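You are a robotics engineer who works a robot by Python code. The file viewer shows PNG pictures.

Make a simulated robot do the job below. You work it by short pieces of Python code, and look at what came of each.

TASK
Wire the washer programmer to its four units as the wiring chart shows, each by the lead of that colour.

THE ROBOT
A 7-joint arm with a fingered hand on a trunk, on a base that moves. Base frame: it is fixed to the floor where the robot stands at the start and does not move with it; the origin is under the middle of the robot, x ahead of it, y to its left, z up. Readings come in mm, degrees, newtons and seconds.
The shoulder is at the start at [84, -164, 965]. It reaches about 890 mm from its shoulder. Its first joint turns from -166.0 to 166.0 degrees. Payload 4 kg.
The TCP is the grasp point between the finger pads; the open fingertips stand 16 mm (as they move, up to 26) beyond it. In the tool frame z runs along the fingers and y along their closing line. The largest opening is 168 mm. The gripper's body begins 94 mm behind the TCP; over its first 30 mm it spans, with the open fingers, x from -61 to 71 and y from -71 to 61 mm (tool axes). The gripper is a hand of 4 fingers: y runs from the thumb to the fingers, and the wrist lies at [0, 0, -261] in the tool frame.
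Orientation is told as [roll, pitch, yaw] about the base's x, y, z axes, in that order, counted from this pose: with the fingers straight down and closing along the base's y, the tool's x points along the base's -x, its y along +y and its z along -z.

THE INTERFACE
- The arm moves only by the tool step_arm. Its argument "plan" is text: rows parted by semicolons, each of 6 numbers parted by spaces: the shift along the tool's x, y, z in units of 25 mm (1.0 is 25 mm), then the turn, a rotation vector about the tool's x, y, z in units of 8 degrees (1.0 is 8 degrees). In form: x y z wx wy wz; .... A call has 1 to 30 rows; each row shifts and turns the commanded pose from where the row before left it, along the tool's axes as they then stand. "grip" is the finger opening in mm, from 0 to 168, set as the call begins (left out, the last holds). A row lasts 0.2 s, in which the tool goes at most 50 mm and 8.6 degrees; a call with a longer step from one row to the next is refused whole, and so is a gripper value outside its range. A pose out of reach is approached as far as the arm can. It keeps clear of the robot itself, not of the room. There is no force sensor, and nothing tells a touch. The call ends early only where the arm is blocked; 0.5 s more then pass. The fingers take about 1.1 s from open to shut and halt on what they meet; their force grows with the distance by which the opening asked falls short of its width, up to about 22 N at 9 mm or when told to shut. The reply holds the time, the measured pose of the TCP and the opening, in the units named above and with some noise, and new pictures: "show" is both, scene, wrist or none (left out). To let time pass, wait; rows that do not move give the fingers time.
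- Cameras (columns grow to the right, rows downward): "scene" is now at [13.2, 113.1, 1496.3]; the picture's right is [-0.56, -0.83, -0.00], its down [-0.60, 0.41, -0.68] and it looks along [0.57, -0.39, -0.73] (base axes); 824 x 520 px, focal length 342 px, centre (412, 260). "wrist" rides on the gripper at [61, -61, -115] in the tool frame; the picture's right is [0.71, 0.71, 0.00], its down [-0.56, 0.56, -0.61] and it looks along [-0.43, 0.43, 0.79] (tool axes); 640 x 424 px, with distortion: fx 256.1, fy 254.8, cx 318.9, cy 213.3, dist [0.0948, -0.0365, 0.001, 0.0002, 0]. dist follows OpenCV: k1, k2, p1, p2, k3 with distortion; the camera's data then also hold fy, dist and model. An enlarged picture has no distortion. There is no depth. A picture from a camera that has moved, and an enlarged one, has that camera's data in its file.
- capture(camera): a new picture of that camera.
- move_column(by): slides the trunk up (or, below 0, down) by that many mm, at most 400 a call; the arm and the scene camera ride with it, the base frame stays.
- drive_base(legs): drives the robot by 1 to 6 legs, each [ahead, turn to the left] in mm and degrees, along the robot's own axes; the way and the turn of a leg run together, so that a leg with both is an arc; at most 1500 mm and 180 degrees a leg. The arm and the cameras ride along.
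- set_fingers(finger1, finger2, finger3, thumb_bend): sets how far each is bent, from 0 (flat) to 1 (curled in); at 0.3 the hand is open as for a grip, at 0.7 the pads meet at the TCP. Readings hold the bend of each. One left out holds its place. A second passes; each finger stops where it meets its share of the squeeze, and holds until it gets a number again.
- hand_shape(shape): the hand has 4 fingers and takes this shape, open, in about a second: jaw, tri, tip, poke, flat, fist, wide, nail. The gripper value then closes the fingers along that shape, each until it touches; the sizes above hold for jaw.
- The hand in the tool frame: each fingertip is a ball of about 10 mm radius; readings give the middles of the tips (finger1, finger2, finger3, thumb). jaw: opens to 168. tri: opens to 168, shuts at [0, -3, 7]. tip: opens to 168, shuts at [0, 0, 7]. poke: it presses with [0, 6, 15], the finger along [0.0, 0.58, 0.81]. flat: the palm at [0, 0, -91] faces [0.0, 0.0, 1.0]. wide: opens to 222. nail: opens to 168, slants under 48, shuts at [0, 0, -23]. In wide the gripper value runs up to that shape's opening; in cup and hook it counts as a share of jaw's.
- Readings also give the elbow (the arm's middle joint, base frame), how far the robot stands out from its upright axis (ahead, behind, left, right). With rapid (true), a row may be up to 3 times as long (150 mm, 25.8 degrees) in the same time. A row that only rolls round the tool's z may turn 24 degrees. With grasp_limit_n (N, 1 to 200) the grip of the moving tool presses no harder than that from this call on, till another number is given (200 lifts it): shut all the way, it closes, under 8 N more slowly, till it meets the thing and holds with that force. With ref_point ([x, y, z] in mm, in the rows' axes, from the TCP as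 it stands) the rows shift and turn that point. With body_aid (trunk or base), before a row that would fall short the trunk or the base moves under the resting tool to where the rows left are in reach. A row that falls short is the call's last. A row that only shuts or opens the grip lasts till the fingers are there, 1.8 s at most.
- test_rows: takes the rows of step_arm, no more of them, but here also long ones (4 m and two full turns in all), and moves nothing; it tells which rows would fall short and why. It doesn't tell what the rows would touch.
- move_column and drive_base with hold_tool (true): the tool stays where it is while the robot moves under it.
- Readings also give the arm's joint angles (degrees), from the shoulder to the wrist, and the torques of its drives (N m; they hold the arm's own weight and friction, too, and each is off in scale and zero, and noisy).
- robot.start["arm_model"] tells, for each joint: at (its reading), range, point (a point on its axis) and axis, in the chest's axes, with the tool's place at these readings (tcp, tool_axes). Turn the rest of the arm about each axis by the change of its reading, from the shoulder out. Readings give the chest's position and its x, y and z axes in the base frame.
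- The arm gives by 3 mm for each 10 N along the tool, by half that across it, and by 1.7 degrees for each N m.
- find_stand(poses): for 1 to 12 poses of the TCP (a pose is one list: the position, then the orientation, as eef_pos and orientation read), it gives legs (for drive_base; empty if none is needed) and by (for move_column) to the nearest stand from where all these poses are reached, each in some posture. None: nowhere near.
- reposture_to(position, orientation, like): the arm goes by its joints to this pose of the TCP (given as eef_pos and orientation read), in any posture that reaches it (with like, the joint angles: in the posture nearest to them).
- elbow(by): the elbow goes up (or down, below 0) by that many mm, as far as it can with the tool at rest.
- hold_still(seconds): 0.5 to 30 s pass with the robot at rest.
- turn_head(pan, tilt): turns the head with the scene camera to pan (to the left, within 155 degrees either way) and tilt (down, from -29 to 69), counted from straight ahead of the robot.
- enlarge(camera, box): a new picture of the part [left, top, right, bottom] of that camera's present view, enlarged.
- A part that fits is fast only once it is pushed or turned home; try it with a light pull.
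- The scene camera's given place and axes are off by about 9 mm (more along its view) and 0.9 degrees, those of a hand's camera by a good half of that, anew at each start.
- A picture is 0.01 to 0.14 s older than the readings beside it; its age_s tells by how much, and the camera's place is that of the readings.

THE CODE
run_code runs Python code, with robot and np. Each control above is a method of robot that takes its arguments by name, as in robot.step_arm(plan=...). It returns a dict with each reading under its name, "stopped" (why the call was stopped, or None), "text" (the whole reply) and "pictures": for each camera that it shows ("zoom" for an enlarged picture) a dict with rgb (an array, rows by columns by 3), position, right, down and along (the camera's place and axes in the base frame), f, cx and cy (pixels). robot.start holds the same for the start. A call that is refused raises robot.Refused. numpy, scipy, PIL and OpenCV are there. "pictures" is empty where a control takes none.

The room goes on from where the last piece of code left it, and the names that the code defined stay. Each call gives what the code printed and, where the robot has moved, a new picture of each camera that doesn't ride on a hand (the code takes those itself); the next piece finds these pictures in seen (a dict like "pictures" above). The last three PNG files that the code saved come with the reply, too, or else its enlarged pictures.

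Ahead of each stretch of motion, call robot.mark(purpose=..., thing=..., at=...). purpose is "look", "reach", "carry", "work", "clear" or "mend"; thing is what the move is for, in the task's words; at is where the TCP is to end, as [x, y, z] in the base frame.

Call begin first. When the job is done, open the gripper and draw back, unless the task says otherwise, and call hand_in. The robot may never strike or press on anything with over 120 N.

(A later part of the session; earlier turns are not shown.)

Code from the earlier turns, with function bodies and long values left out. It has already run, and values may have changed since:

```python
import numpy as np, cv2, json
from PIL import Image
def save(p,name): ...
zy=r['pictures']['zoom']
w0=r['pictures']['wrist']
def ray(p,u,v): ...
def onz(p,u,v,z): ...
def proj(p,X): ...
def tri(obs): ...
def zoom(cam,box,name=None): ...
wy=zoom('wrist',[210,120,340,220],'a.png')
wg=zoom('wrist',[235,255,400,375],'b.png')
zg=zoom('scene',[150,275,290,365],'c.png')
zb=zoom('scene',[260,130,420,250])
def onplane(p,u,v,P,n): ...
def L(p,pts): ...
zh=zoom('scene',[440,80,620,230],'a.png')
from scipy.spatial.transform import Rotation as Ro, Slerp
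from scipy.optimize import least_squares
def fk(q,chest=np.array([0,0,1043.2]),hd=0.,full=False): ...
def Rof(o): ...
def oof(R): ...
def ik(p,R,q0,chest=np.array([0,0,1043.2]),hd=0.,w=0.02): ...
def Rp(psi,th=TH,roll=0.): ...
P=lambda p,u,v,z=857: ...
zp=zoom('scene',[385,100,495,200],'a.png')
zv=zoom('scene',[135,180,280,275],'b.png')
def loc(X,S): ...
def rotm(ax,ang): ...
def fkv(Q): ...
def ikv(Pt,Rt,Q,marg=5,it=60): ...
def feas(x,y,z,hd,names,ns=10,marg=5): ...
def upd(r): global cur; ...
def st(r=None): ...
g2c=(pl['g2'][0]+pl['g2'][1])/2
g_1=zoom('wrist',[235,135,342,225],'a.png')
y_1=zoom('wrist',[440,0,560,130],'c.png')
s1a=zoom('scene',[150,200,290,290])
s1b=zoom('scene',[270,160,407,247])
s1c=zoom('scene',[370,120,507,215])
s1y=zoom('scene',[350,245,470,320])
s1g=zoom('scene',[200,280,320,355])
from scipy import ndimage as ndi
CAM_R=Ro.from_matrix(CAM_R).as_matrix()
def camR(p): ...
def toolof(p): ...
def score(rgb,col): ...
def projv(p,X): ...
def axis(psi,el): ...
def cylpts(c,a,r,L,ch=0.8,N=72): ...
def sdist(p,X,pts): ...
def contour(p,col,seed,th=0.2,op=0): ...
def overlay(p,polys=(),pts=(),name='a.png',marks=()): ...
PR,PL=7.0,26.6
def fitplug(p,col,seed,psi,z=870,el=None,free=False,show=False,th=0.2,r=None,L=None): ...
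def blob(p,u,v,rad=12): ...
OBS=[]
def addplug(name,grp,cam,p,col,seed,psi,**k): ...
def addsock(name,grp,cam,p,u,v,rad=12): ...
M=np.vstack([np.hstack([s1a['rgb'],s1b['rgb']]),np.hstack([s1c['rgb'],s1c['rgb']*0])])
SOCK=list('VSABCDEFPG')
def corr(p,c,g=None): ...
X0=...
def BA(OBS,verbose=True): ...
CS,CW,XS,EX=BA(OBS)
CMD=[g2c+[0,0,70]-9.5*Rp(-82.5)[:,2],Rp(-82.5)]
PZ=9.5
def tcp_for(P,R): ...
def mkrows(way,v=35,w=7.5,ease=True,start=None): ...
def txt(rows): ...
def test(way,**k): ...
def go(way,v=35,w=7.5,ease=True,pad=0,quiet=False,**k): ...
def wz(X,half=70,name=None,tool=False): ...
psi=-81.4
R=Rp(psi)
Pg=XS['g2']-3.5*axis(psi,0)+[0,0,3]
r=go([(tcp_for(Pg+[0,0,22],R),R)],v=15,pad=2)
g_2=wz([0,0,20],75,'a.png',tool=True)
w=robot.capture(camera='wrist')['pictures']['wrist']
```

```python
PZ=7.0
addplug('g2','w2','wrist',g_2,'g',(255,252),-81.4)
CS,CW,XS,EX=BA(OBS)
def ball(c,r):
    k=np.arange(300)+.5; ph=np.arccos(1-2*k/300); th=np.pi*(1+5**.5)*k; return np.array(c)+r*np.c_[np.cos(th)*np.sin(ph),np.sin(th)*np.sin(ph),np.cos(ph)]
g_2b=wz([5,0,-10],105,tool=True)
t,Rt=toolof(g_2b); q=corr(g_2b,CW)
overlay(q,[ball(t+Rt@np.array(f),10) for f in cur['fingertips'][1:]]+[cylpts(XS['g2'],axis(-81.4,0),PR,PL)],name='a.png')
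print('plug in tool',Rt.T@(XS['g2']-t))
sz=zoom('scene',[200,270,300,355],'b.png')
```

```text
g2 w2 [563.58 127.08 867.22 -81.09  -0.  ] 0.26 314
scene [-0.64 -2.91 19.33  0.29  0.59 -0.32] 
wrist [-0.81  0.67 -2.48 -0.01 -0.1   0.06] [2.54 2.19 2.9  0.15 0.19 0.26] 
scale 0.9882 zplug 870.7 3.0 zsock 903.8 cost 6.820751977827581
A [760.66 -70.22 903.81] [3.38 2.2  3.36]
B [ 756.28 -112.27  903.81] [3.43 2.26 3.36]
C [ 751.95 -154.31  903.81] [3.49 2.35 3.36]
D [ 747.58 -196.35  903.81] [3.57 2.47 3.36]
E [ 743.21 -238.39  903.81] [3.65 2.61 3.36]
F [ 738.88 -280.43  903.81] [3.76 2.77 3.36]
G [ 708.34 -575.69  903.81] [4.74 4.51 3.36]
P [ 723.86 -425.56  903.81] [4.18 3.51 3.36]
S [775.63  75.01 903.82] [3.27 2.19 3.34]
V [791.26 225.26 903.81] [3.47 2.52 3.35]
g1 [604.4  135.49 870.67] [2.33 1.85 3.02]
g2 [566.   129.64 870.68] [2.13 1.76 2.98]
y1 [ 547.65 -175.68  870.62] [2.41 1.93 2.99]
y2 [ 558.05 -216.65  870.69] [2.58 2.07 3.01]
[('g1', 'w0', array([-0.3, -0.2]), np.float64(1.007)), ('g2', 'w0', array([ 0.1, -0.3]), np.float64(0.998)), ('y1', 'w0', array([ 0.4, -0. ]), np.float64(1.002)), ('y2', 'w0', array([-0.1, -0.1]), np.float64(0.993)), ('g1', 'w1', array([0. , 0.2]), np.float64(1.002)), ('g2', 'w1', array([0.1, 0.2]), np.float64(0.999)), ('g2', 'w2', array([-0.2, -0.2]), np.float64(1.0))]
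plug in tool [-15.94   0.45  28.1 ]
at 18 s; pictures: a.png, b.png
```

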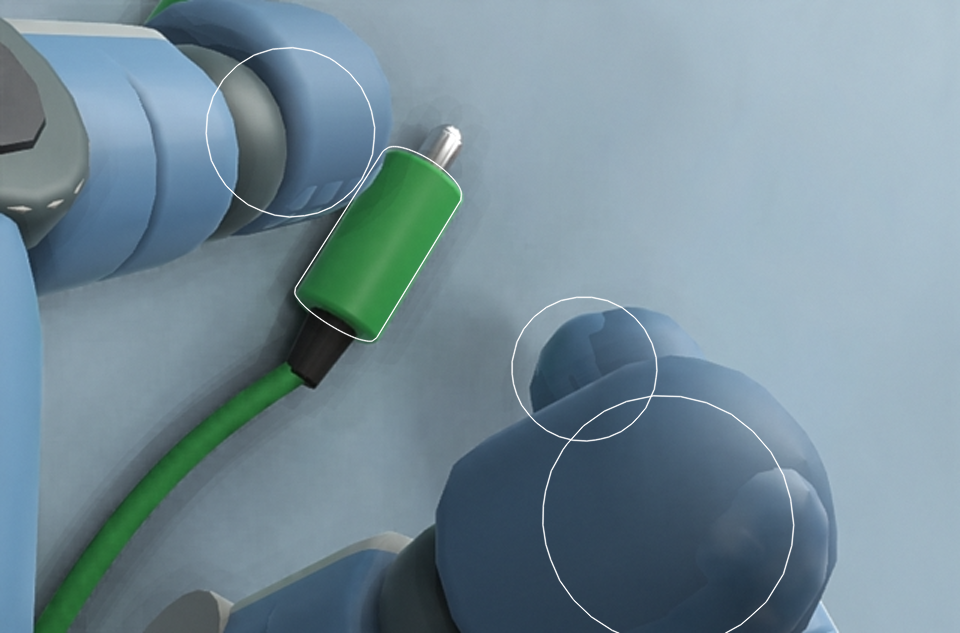

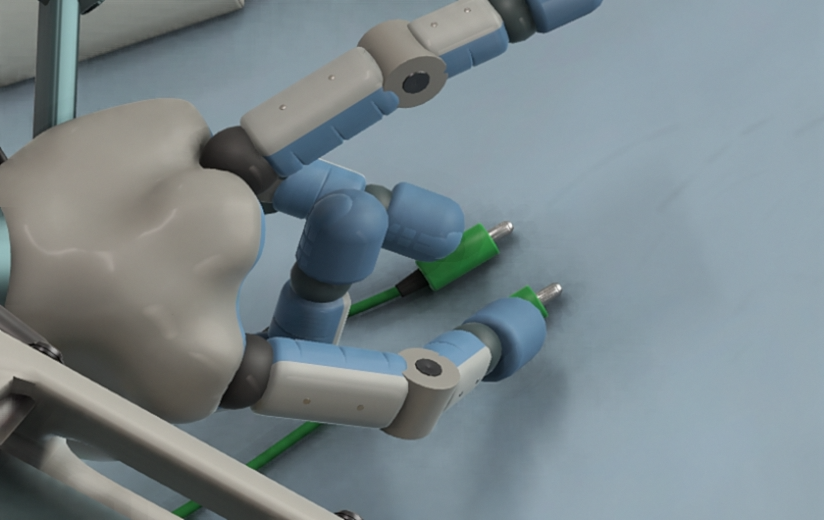

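```python
CWT=CW.copy(); CW[:3]+=CAM_R.T@np.array([-1.9,-1.8,0])
upd(robot.set_fingers(finger2=0.635,thumb_bend=0.655)); print(cur['bend'],cur['fingertips'])
R=CMD[1]; a=axis(psi,0); p=CMD[0]-1.0*R[:,1]-1.2*a
robot.mark(purpose='reach',thing='green lead, near plug',at=[float(v) for v in p-[0,0,25]])
r=go([(p-[0,0,2],R),(p-[0,0,25],R)],v=5,pad=1); print(r['joint torques'])
def intool(p,col,seedX,psi,free=False,show=False,el=None):
    q=corr(p,CW); t,Rt=toolof(p); X=t+Rt@np.array(seedX,float); u,v=projv(q,X)[0]
    S=score(p['rgb'],col); yy,xx=np.nonzero(ndi.binary_erosion(S>0.25,iterations=4)); j=np.argmin(np.hypot(xx-u,yy-v))
    pts=contour(q,col,(xx[j],yy[j])); sc=q['f']/np.linalg.norm(X-q['position']); x=np.r_[X,psi,el or 0]
    for tol,fs in((5*sc,1.0*sc),(1.5*sc,.3*sc),(0.6*sc,0.7)):
        qq=pts[np.abs(sdist(q,cylpts(x[:3],axis(x[3],x[4]),PR,PL),pts))<tol]
        f=lambda x: np.r_[sdist(q,cylpts(x[:3],axis(x[3],x[4]),PR,PL),qq),0 if free else (x[4]-(el or 0))*20]
        s=least_squares(f,x,loss='cauchy',f_scale=fs); x=s.x
    if show: overlay(q,[cylpts(x[:3],axis(x[3],x[4]),PR,PL)],[qq],name=show)
    c=Rt.T@(x[:3]-t); at=Rt.T@axis(x[3],x[4]); d=c-[0,0,PZ]
    print('plug world',x,'tool',c,'axis',at,'fwd %.1f up %.1f'%((d[0]+d[2])*.7071,(d[0]-d[2])*.7071),'fit',np.median(np.abs(s.fun)).round(2),len(qq))
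    return x,c,at
PR,PL=7.0*.988,26.6*.988
g_3=wz([3,0,10],60,'b.png',tool=True); print(toolof(g_3)[0]-CMD[0])
sz=zoom('scene',[205,280,305,365],'c.png')
intool(g_3,'g',[0,0,12],psi,show='a.png');
```

```text
[0.05, 0.63, 1.0, 0.65] [[123.7, -0.3, -12.7], [-0.5, 24.3, 7.3], [23.3, 0.7, -52.2], [-0.8, -19.7, 6.6]]
t 20.6 err [-1.18  0.3  -0.95] [-0.31  0.03 -0.17] q [-46.9, 8.5, 52.0, 88.8, 62.5, 46.0, 165.1] 
 bend [0.05, 0.63, 1.0, 0.65] tips [-0.5, 24.3, 7.3] [-0.8, -19.7, 6.6] chest z 1095.9
[-0.2, 0.5, -14.08, -4.02, 1.2, -0.42, -0.02]
[ 0.02 -0.36 -0.24]
plug world [567.81 132.1  869.31 -81.23  -0.  ] tool [ 1.02 -0.73 11.57] axis [ 0.7  -0.01  0.71] fwd 3.9 up -2.5 fit 0.31 417
at 21 s; pictures: scene, b.png, c.png, a.png
```

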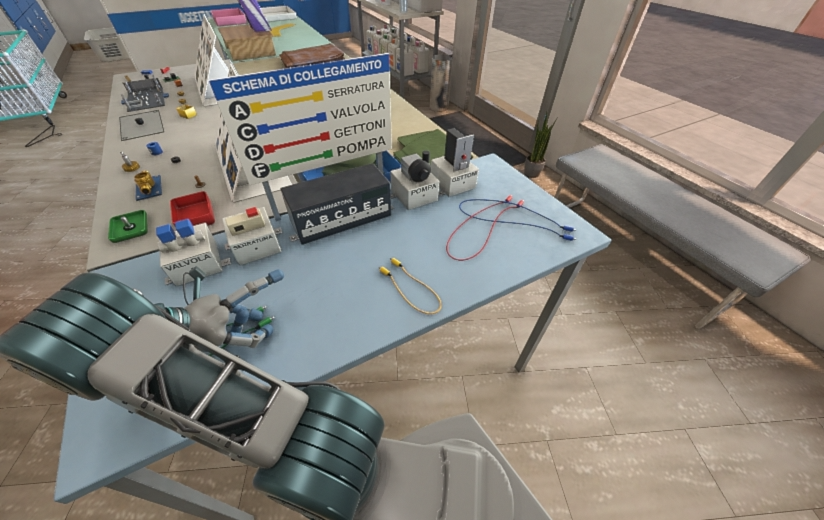

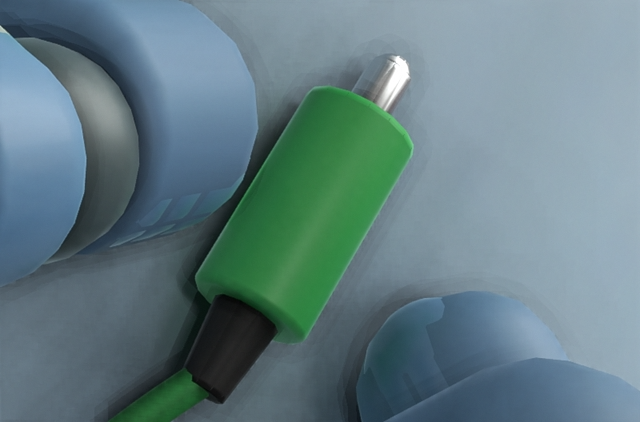

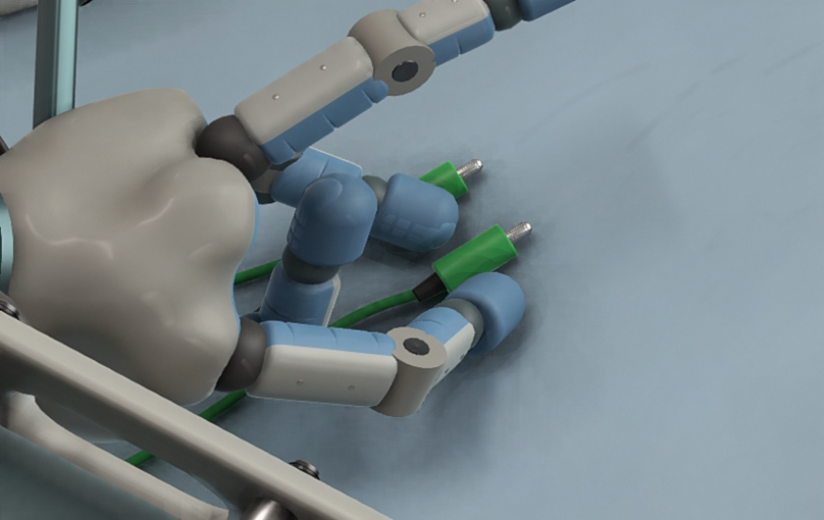

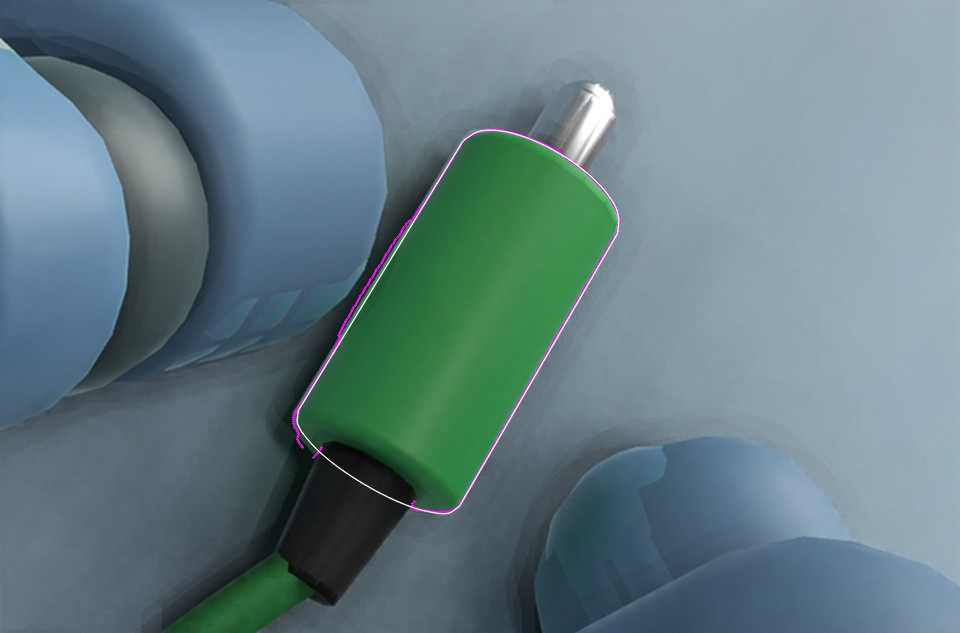

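```python
r=go([(CMD[0]-[0,0,3],CMD[1])],v=1.5,pad=1,ease=False); print(r['joint torques'],r['eef_pos'])
g_4=wz([3,0,10],60,'b.png',tool=True); print(toolof(g_4)[0]-CMD[0])
intool(g_4,'g',[0,0,12],psi);
sz=zoom('scene',[205,280,305,365],'c.png')
```

```text
t 21.6 err [-0.48  0.1   3.35] [-0.52  0.06 -0.14] q [-46.8, 8.4, 52.3, 88.4, 62.7, 46.1, 164.9] 
 bend [0.05, 0.63, 1.0, 0.65] tips [-0.5, 24.3, 7.3] [0.3, -18.8, 7.1] chest z 1094.8
[0.65, 0.83, -12.7, -3.34, 0.45, -0.32, 0.06] [565.3, 141.3, 877.3]
[0.48 0.01 2.43]
plug world [568.22 132.33 870.13 -81.16  -0.  ] tool [ 1.92 -0.65 10.85] axis [ 0.7  -0.01  0.71] fwd 4.1 up -1.4 fit 0.31 423
at 22 s; pictures: scene, b.png, c.png
```

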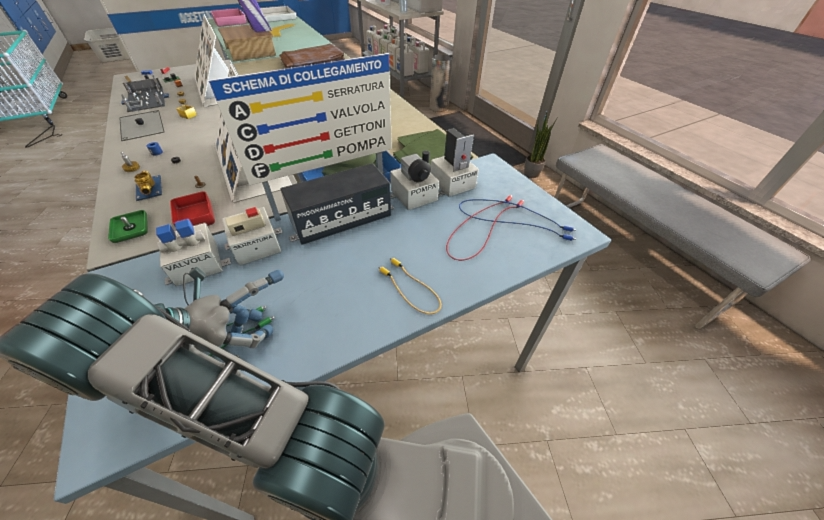

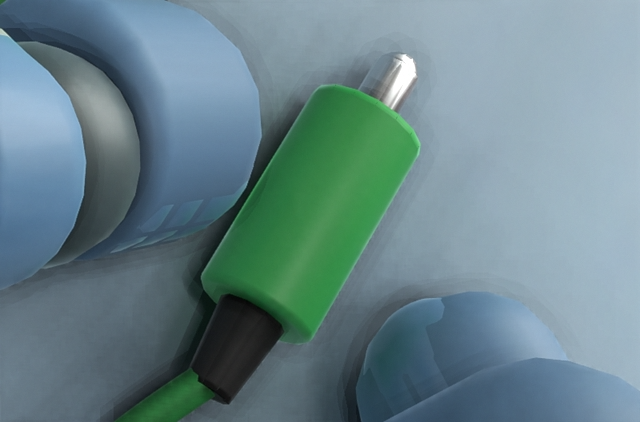

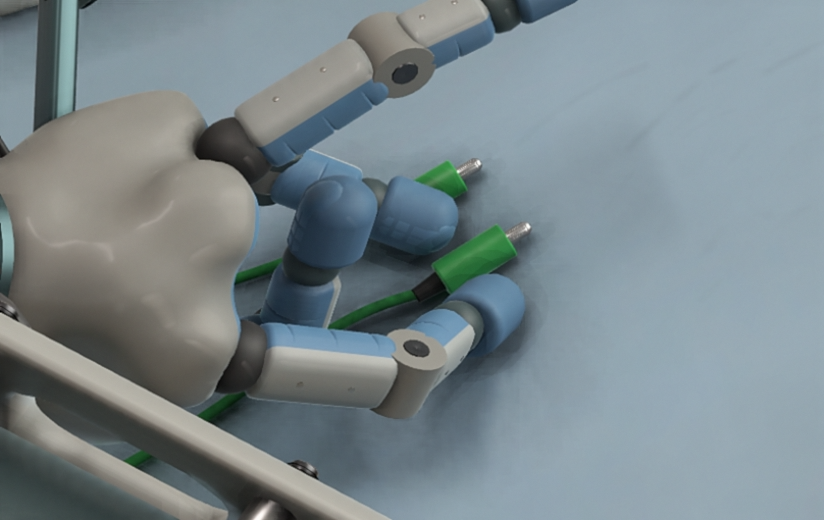

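```python
r=go([(CMD[0]+[0,0,1.2],CMD[1])],ease=False)
upd(robot.set_fingers(finger2=0.75,thumb_bend=0.75)); print(cur['text'])
g_5=wz([3,0,10],60,'b.png',tool=True); print(toolof(g_5)[0]-CMD[0])
intool(g_5,'g',[0,0,12],psi,free=True,show='a.png');
sz=zoom('scene',[205,280,305,365],'c.png')
```

```text
t 22.3 err [-0.98  0.3   2.35] [-0.53  0.13 -0.21] q [-46.8, 8.4, 52.3, 88.3, 62.8, 46.2, 164.8] 
 bend [0.05, 0.63, 1.0, 0.64] tips [-0.5, 24.3, 7.3] [0.5, -22.2, 7.4] chest z 1094.8
clock: 23.8
eef_pos: [564.3, 142.3, 876.8]
orientation: [0.2, 45.3, 98.5]
finger_gap: 110.7
shape: fingers
bend: [0.05, 0.65, 1.0, 0.72]
fingertips: [[123.7, -0.3, -12.7], [0.4, 18.6, 8.4], [23.3, 0.7, -52.2], [0.3, -6.0, 5.3]]
joint angles: [-46.8, 8.5, 52.1, 88.5, 62.7, 46.2, 164.9]
joint torques: [1.37, 1.22, -11.95, -3.12, 0.84, -0.01, -0.01]
elbow: [352.2, 263.3, 1227.7]
trunk travel left (down, up): [-578.0, 12.0]
robot x, y, heading: [-2.9, 1.7, 0.3]
stands out: [641.0, 255.0, 427.0, 267.0]
chest position: [-0.1, -0.6, 1094.8]
chest axes: [[1.0, 0.0002, 0.0003], [-0.0002, 1.0, -0.0002], [-0.0003, 0.0002, 1.0]]
head pan, tilt: [-34.3, 46.8]
[-0.68  1.3   1.96]
plug world [561.55 131.09 866.66 -72.69   5.2 ] tool [ 0.12  5.17 15.01] axis [ 0.76 -0.15  0.64] fwd 5.7 up -5.6 fit 0.76 319
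at 24 s; pictures: scene, b.png, a.png, c.png
```

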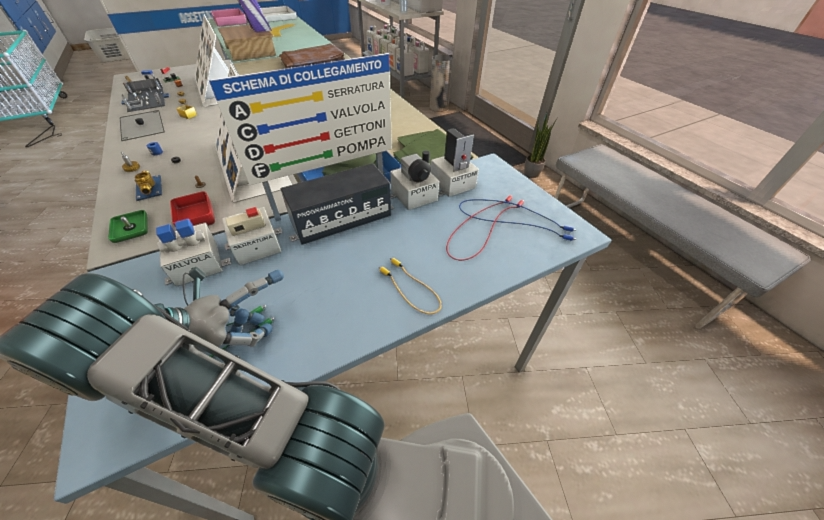

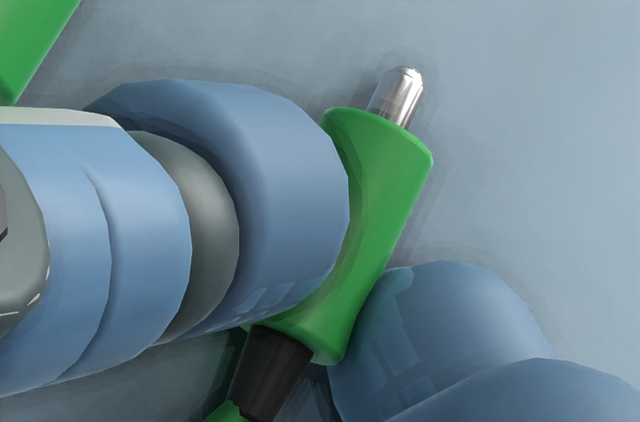

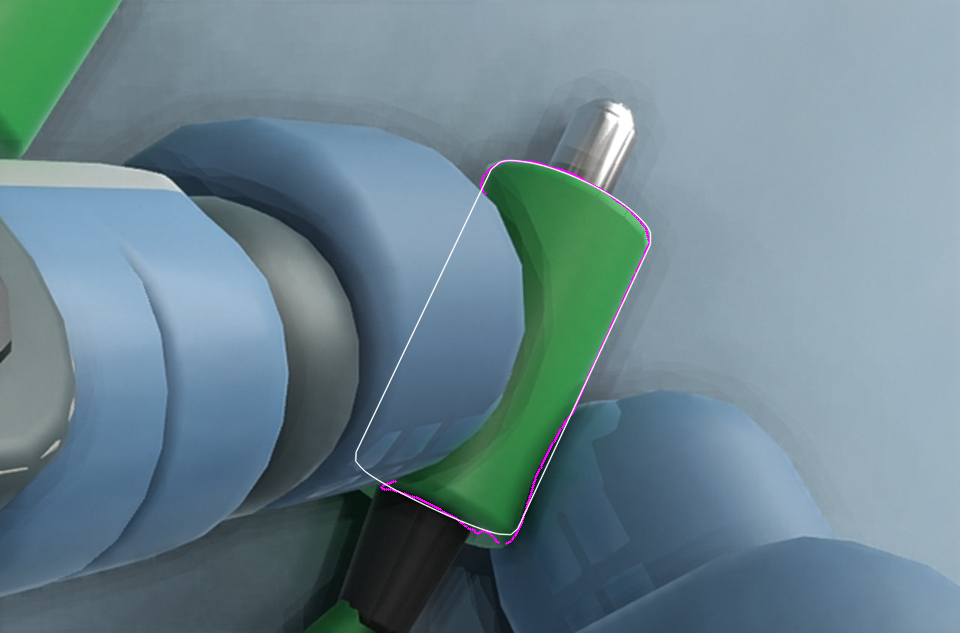

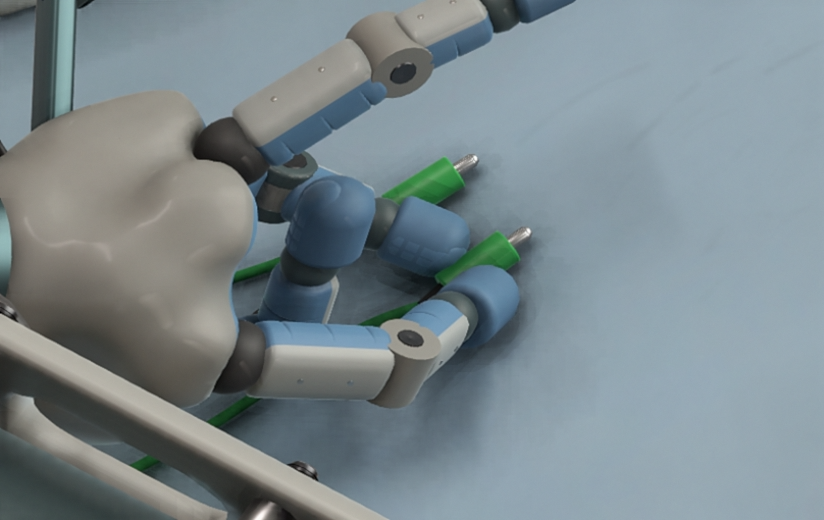

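```python
t,Rt=toolof(g_5); q=corr(sz,CS)
overlay(q,[ball(t+Rt@np.array(f),10) for f in cur['fingertips']]+[cylpts(XS['g1'],axis(-81.4,0),PR,PL)],name='a.png')
q=corr(s1g,CS); t1,R1=toolof(g_1)
overlay(q,[ball(t1+R1@np.array(f),10) for f in [[0.5,93.1,7.5],[23.6,0.4,-51.4],[-0.4,-92.7,7.1]]],name='b.png')
q=corr(zh,CS); t0,R0_=toolof(w0)
overlay(q,[ball(t0+R0_@np.array(f),10) for f in [[-24.3,-0.1,-38.1],[0.5,93.1,7.5],[-125.6,-0.3,-15.1],[-0.4,-92.7,7.1]]],name='c.png')
```

```text
at 24 s; pictures: a.png, b.png, c.png
```

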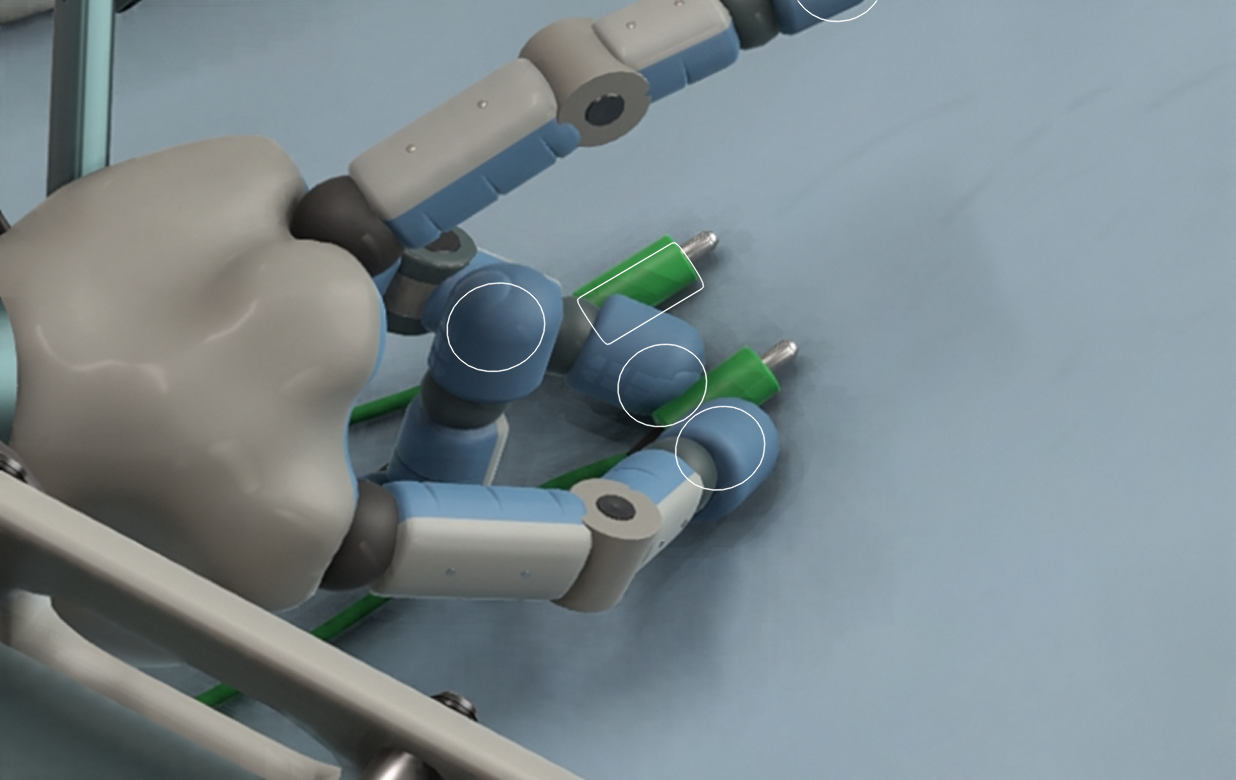

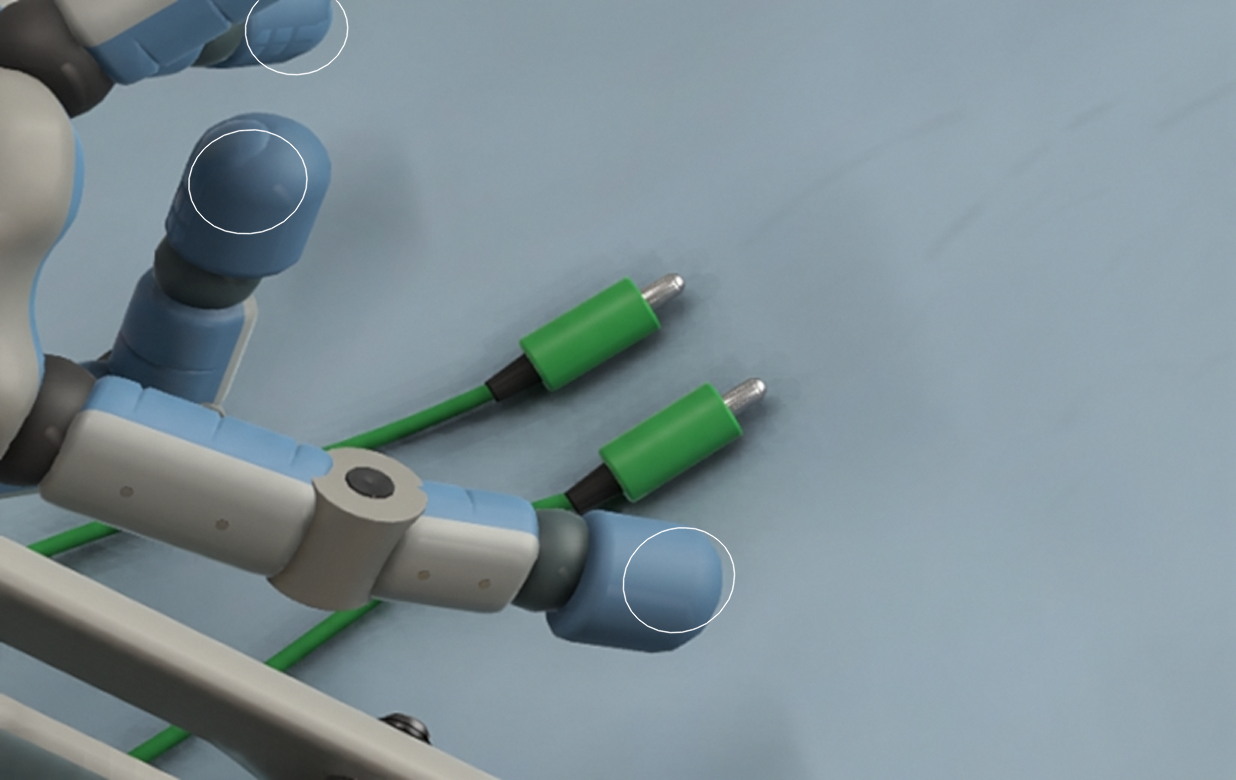

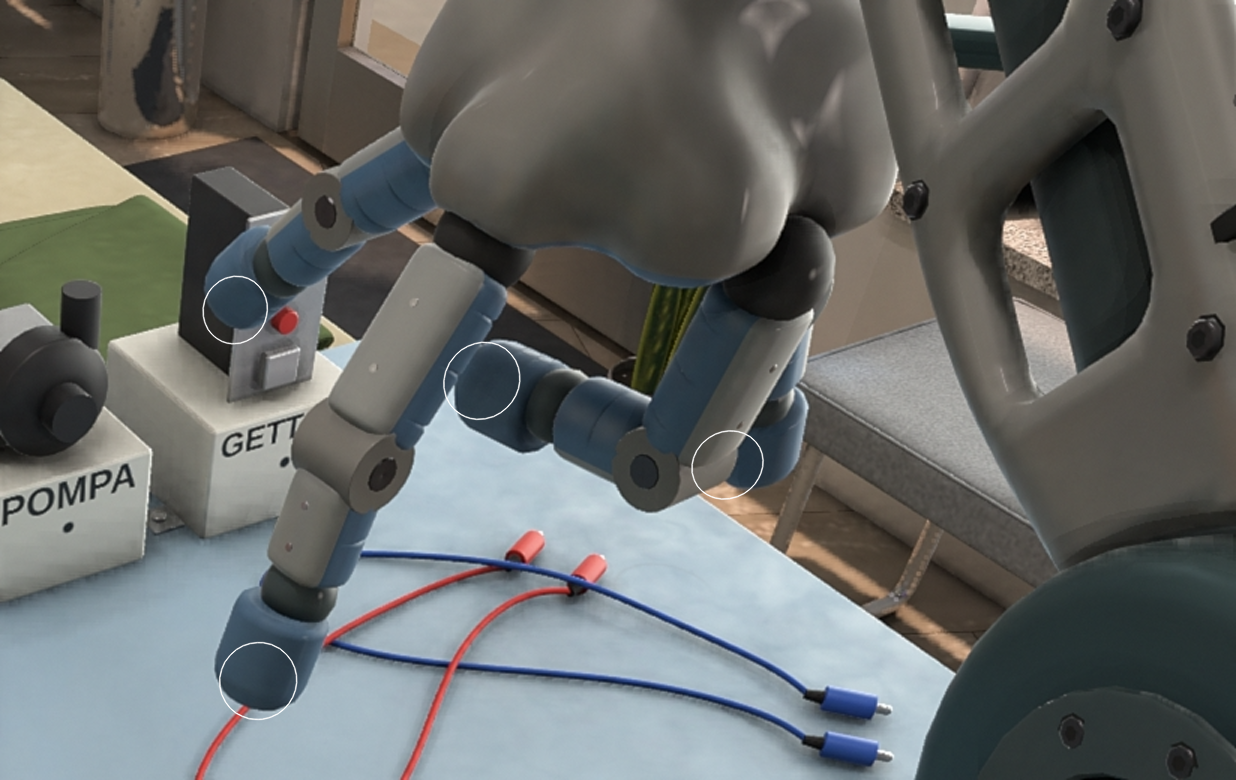

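```python
print('tip',tri([(corr(sz,CS),528.7,231.3),(corr(g_5,CW),413,70)]))
g_5b=wz([0,-5,0],105,tool=True); t,Rt=toolof(g_5b); q=corr(g_5b,CW)
overlay(q,[ball(t+Rt@np.array(f),10) for f in [cur['fingertips'][1],cur['fingertips'][3]]],name='a.png',marks=[t])
szb=zoom('scene',[235,305,285,340]); q=corr(szb,CS)
overlay(q,[ball(t+Rt@np.array(f),10) for f in [cur['fingertips'][1],cur['fingertips'][3]]],name='b.png',marks=[t])
f1z=zoom('scene',[235,255,295,305],'c.png')
```

```text
tip (array([568.07, 109.72, 868.63]), [0.7, 0.7])
at 24 s; pictures: a.png, b.png, c.png
```

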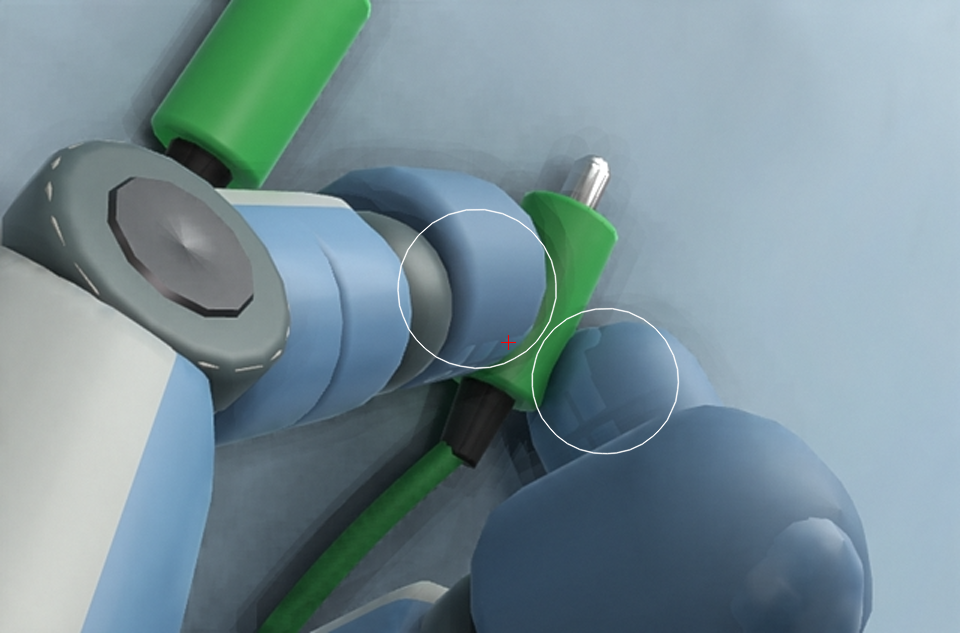

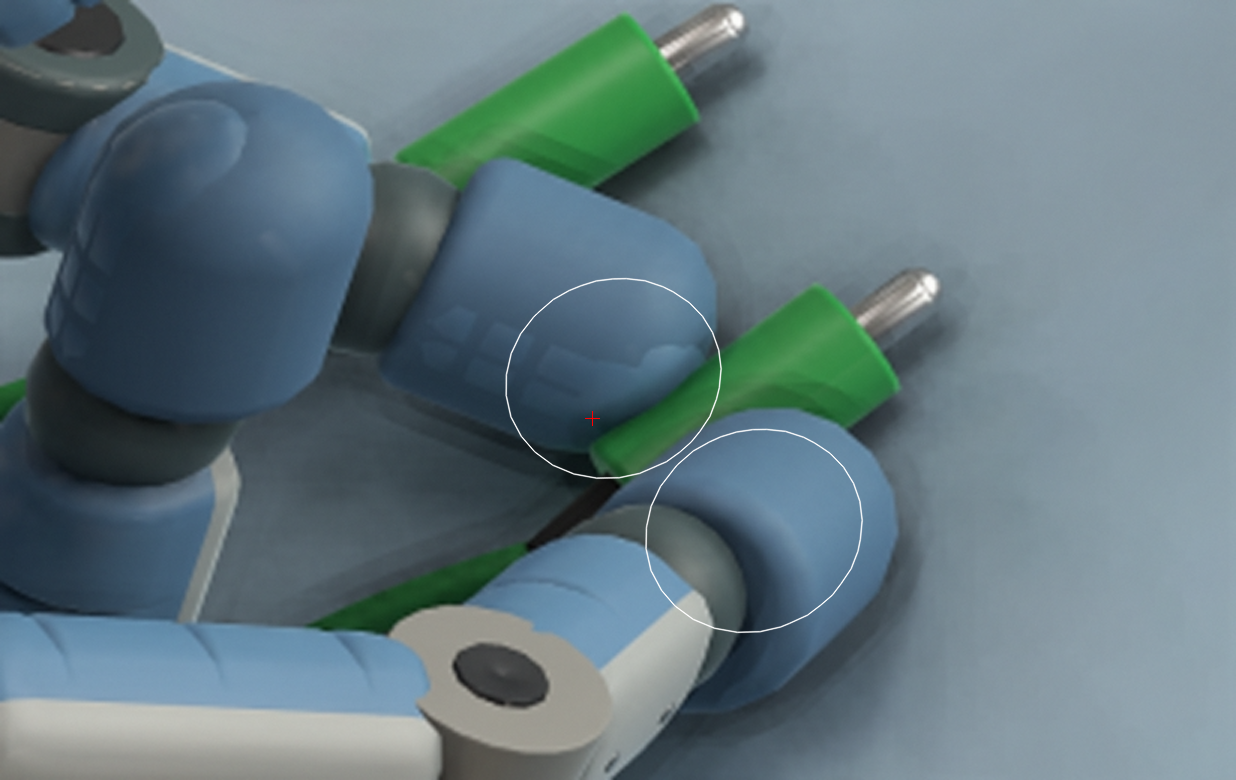

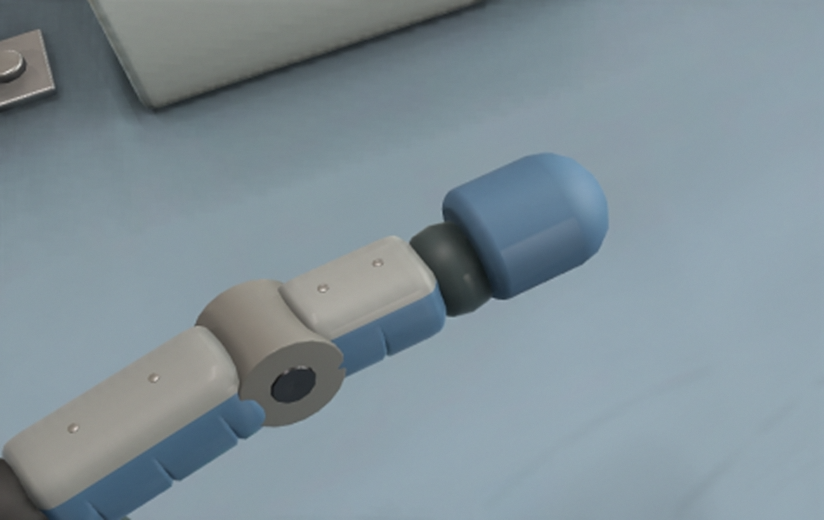

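```python
robot.mark(purpose='carry',thing='green lead, near plug to POMPA',at=[690,-422,909])
r=go([(CMD[0]+[0,0,30],CMD[1])],v=8,pad=1); print(r['joint torques'],r['eef_pos'])
g_6=wz([3,0,10],60,'b.png',tool=True); print(toolof(g_6)[0]-CMD[0])
intool(g_6,'g',[0,4,12],psi,free=True,show='a.png');
sz=zoom('scene',[225,280,295,335],'c.png')
```

```text
t 25.2 err [ 0.52 -0.1   0.95] [ 0.12 -0.13 -0.16] q [-46.5, 8.0, 48.1, 88.7, 65.7, 47.8, 160.6] 
 bend [0.05, 0.65, 1.0, 0.7] tips [-0.3, 18.6, 9.1] [0.1, -6.2, 5.8] chest z 1094.8
[0.89, 0.25, -14.12, -4.21, 1.6, -0.38, -0.07] [566.3, 141.1, 906.1]
[ 0.58 -0.34  0.51]
plug world [563.4  128.34 892.24 -71.41   3.87] tool [-1.01  4.83 17.93] axis [ 0.74 -0.17  0.65] fwd 7.0 up -8.4 fit 0.5 292
at 25 s; pictures: scene, b.png, a.png, c.png
```

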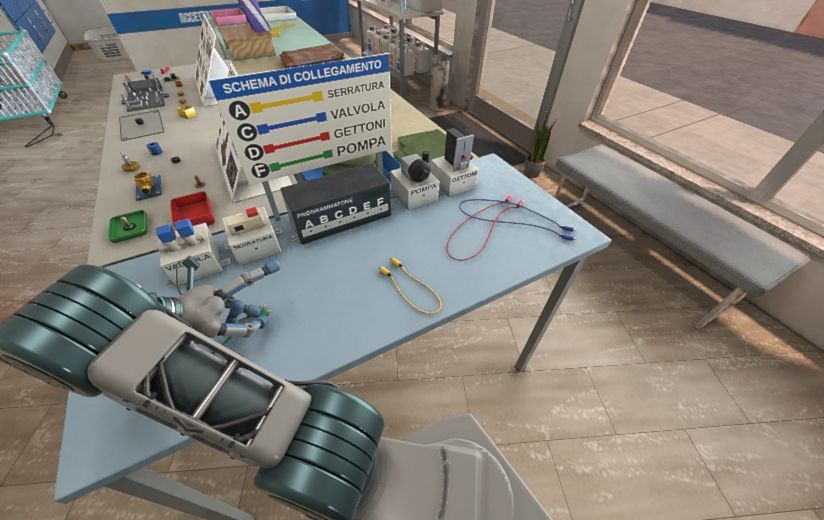

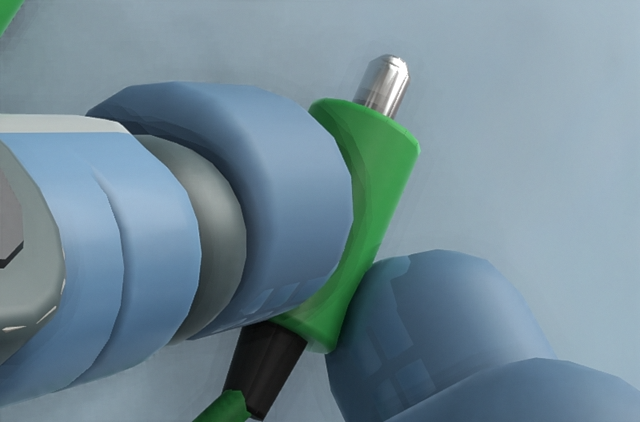

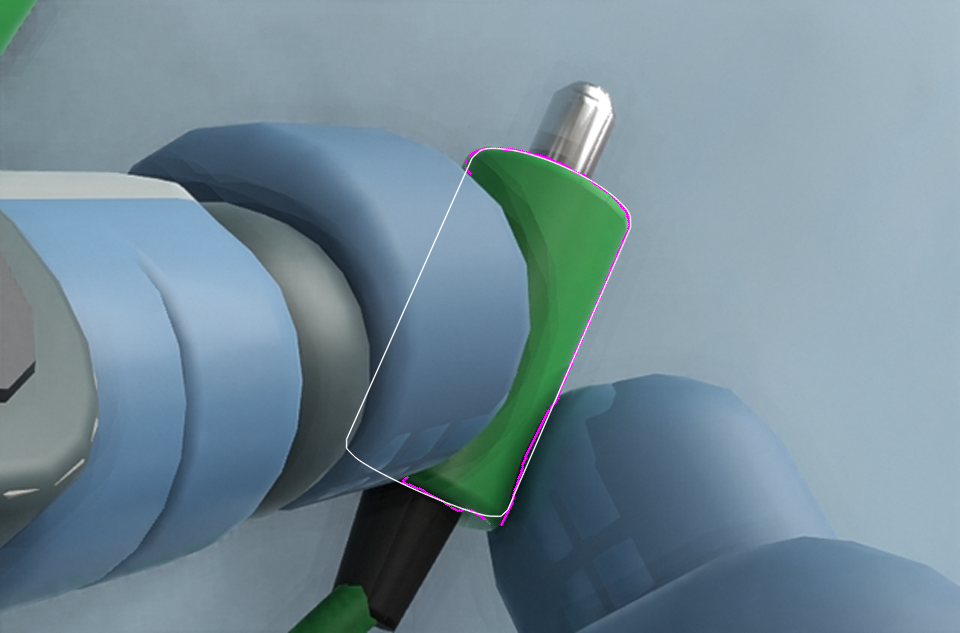

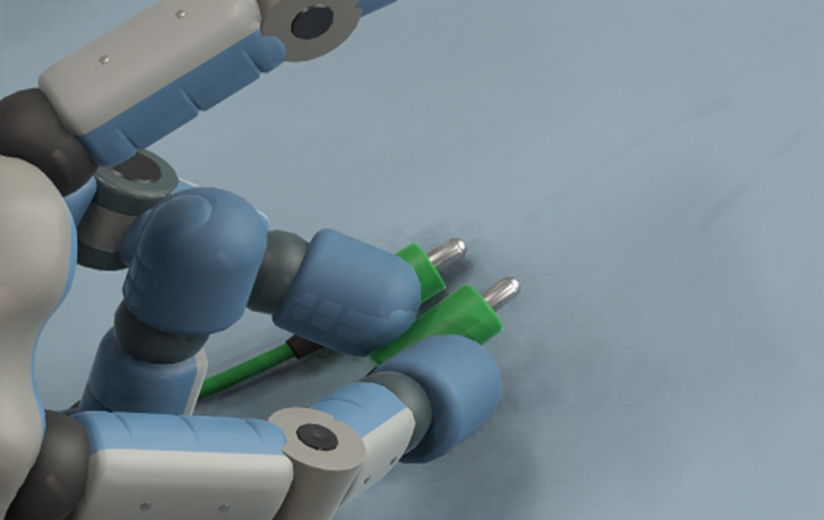

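```python
PINL=9.3; PINR=2.5
def colpts(q,col,X,th=0.2):
    u,v=projv(q,X)[0]; S=score(q['rgb'],col); yy,xx=np.nonzero(ndi.binary_erosion(S>th+0.05,iterations=3)); j=np.argmin(np.hypot(xx-u,yy-v))
    return contour(q,col,(xx[j],yy[j]),th)
def pinpts(c,a,N=36):
    tip=c+a*(PL/2+PINL); return np.vstack([ball(tip-a*PINR,PINR),cylpts(c+a*(PL/2+1),a,PINR,2,0.01,N)])
def fit2(views,col,x0,front=None,show=None,tols=(3,1.0,0.4)):
    """views: corrected pics; the second and later ones get a free image shift. Only outline points that lie on the model are kept."""
    x=np.r_[x0,np.zeros(2*(len(views)-1))]; a=axis(x[3],x[4])
    P=[colpts(q,col,x[:3]+a*9) for q in views]; sc=[q['f']/((x[:3]-q['position'])@q['along']) for q in views]
    def sd(x,i,pts): return sdist(views[i],cylpts(x[:3],axis(x[3],x[4]),PR,PL),pts-(x[3+2*i:5+2*i]*sc[i] if i else 0))
    for tol in tols:
        Q=[]
        for i,pts in enumerate(P):
            d=sd(x,i,pts); tg_=np.roll(pts,-3,0)-np.roll(pts,3,0); tg_/=np.linalg.norm(tg_,axis=1)[:,None]+1e-9
            along=np.abs(sd(x,i,pts+tg_*2)-sd(x,i,pts-tg_*2))/4
            Q.append(pts[(np.abs(d)<tol*sc[i])&(along<(0.45 if tol>1.5 else 0.2))])
        def f(x):
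            r=[sd(x,i,q) for i,q in enumerate(Q)]; r=np.concatenate([np.where(e>0,e*1.5,e) for e in r]); return np.r_[r,x[5:]*1.0]
        s=least_squares(f,x,loss='cauchy',f_scale=max(0.6,tol*1.2)); x=s.x
    if show:
        for i,q in enumerate(views):
            q2=dict(q)
            if i: q2['cx']=q['cx']+x[3+2*i]*sc[i]; q2['cy']=q['cy']+x[4+2*i]*sc[i]
            overlay(q2,[cylpts(x[:3],axis(x[3],x[4]),PR,PL),pinpts(x[:3],axis(x[3],x[4]))],[Q[i]],name=show[i])
    print('fit',x,'res',np.median(np.abs(s.fun)).round(2),[len(q) for q in Q]); return x[:5]
def rel(x,p):
    t,Rt=toolof(p); c=Rt.T@(x[:3]-t); at=Rt.T@axis(x[3],x[4]); d=c-[0,0,PZ]
    print(' in tool',c,'axis',at,'fwd %.1f up %.1f'%((d[0]+d[2])*.7071,(d[0]-d[2])*.7071)); return c,at
X,_=tri([(corr(sz,CS),515,282),(corr(g_6,CW),399,57)]); print(X,_)
x=fit2([corr(g_6,CW),corr(sz,CS)],'g',np.r_[X-22.5*axis(-73,0),-73,0],show=['a.png','b.png']); rel(x,g_6)
upd(robot.hold_still(seconds=1.0)); print(cur['fingertips'])
g_7=wz([3,0,10],60,'c.png',tool=True)
```

```text
[571.27 107.94 895.6 ] [0.5, 0.5]
fit [563.12 128.01 891.68 -72.13   2.37  -1.73  -3.31] res 0.52 [251, 100]
 in tool [-1.19  5.16 18.53] axis [ 0.73 -0.16  0.67] fwd 7.3 up -9.0
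[[123.7, -0.3, -12.7], [-0.3, 18.6, 9.1], [23.3, 0.7, -52.2], [0.1, -6.2, 5.8]]
at 26 s; pictures: scene, a.png, b.png, c.png
```

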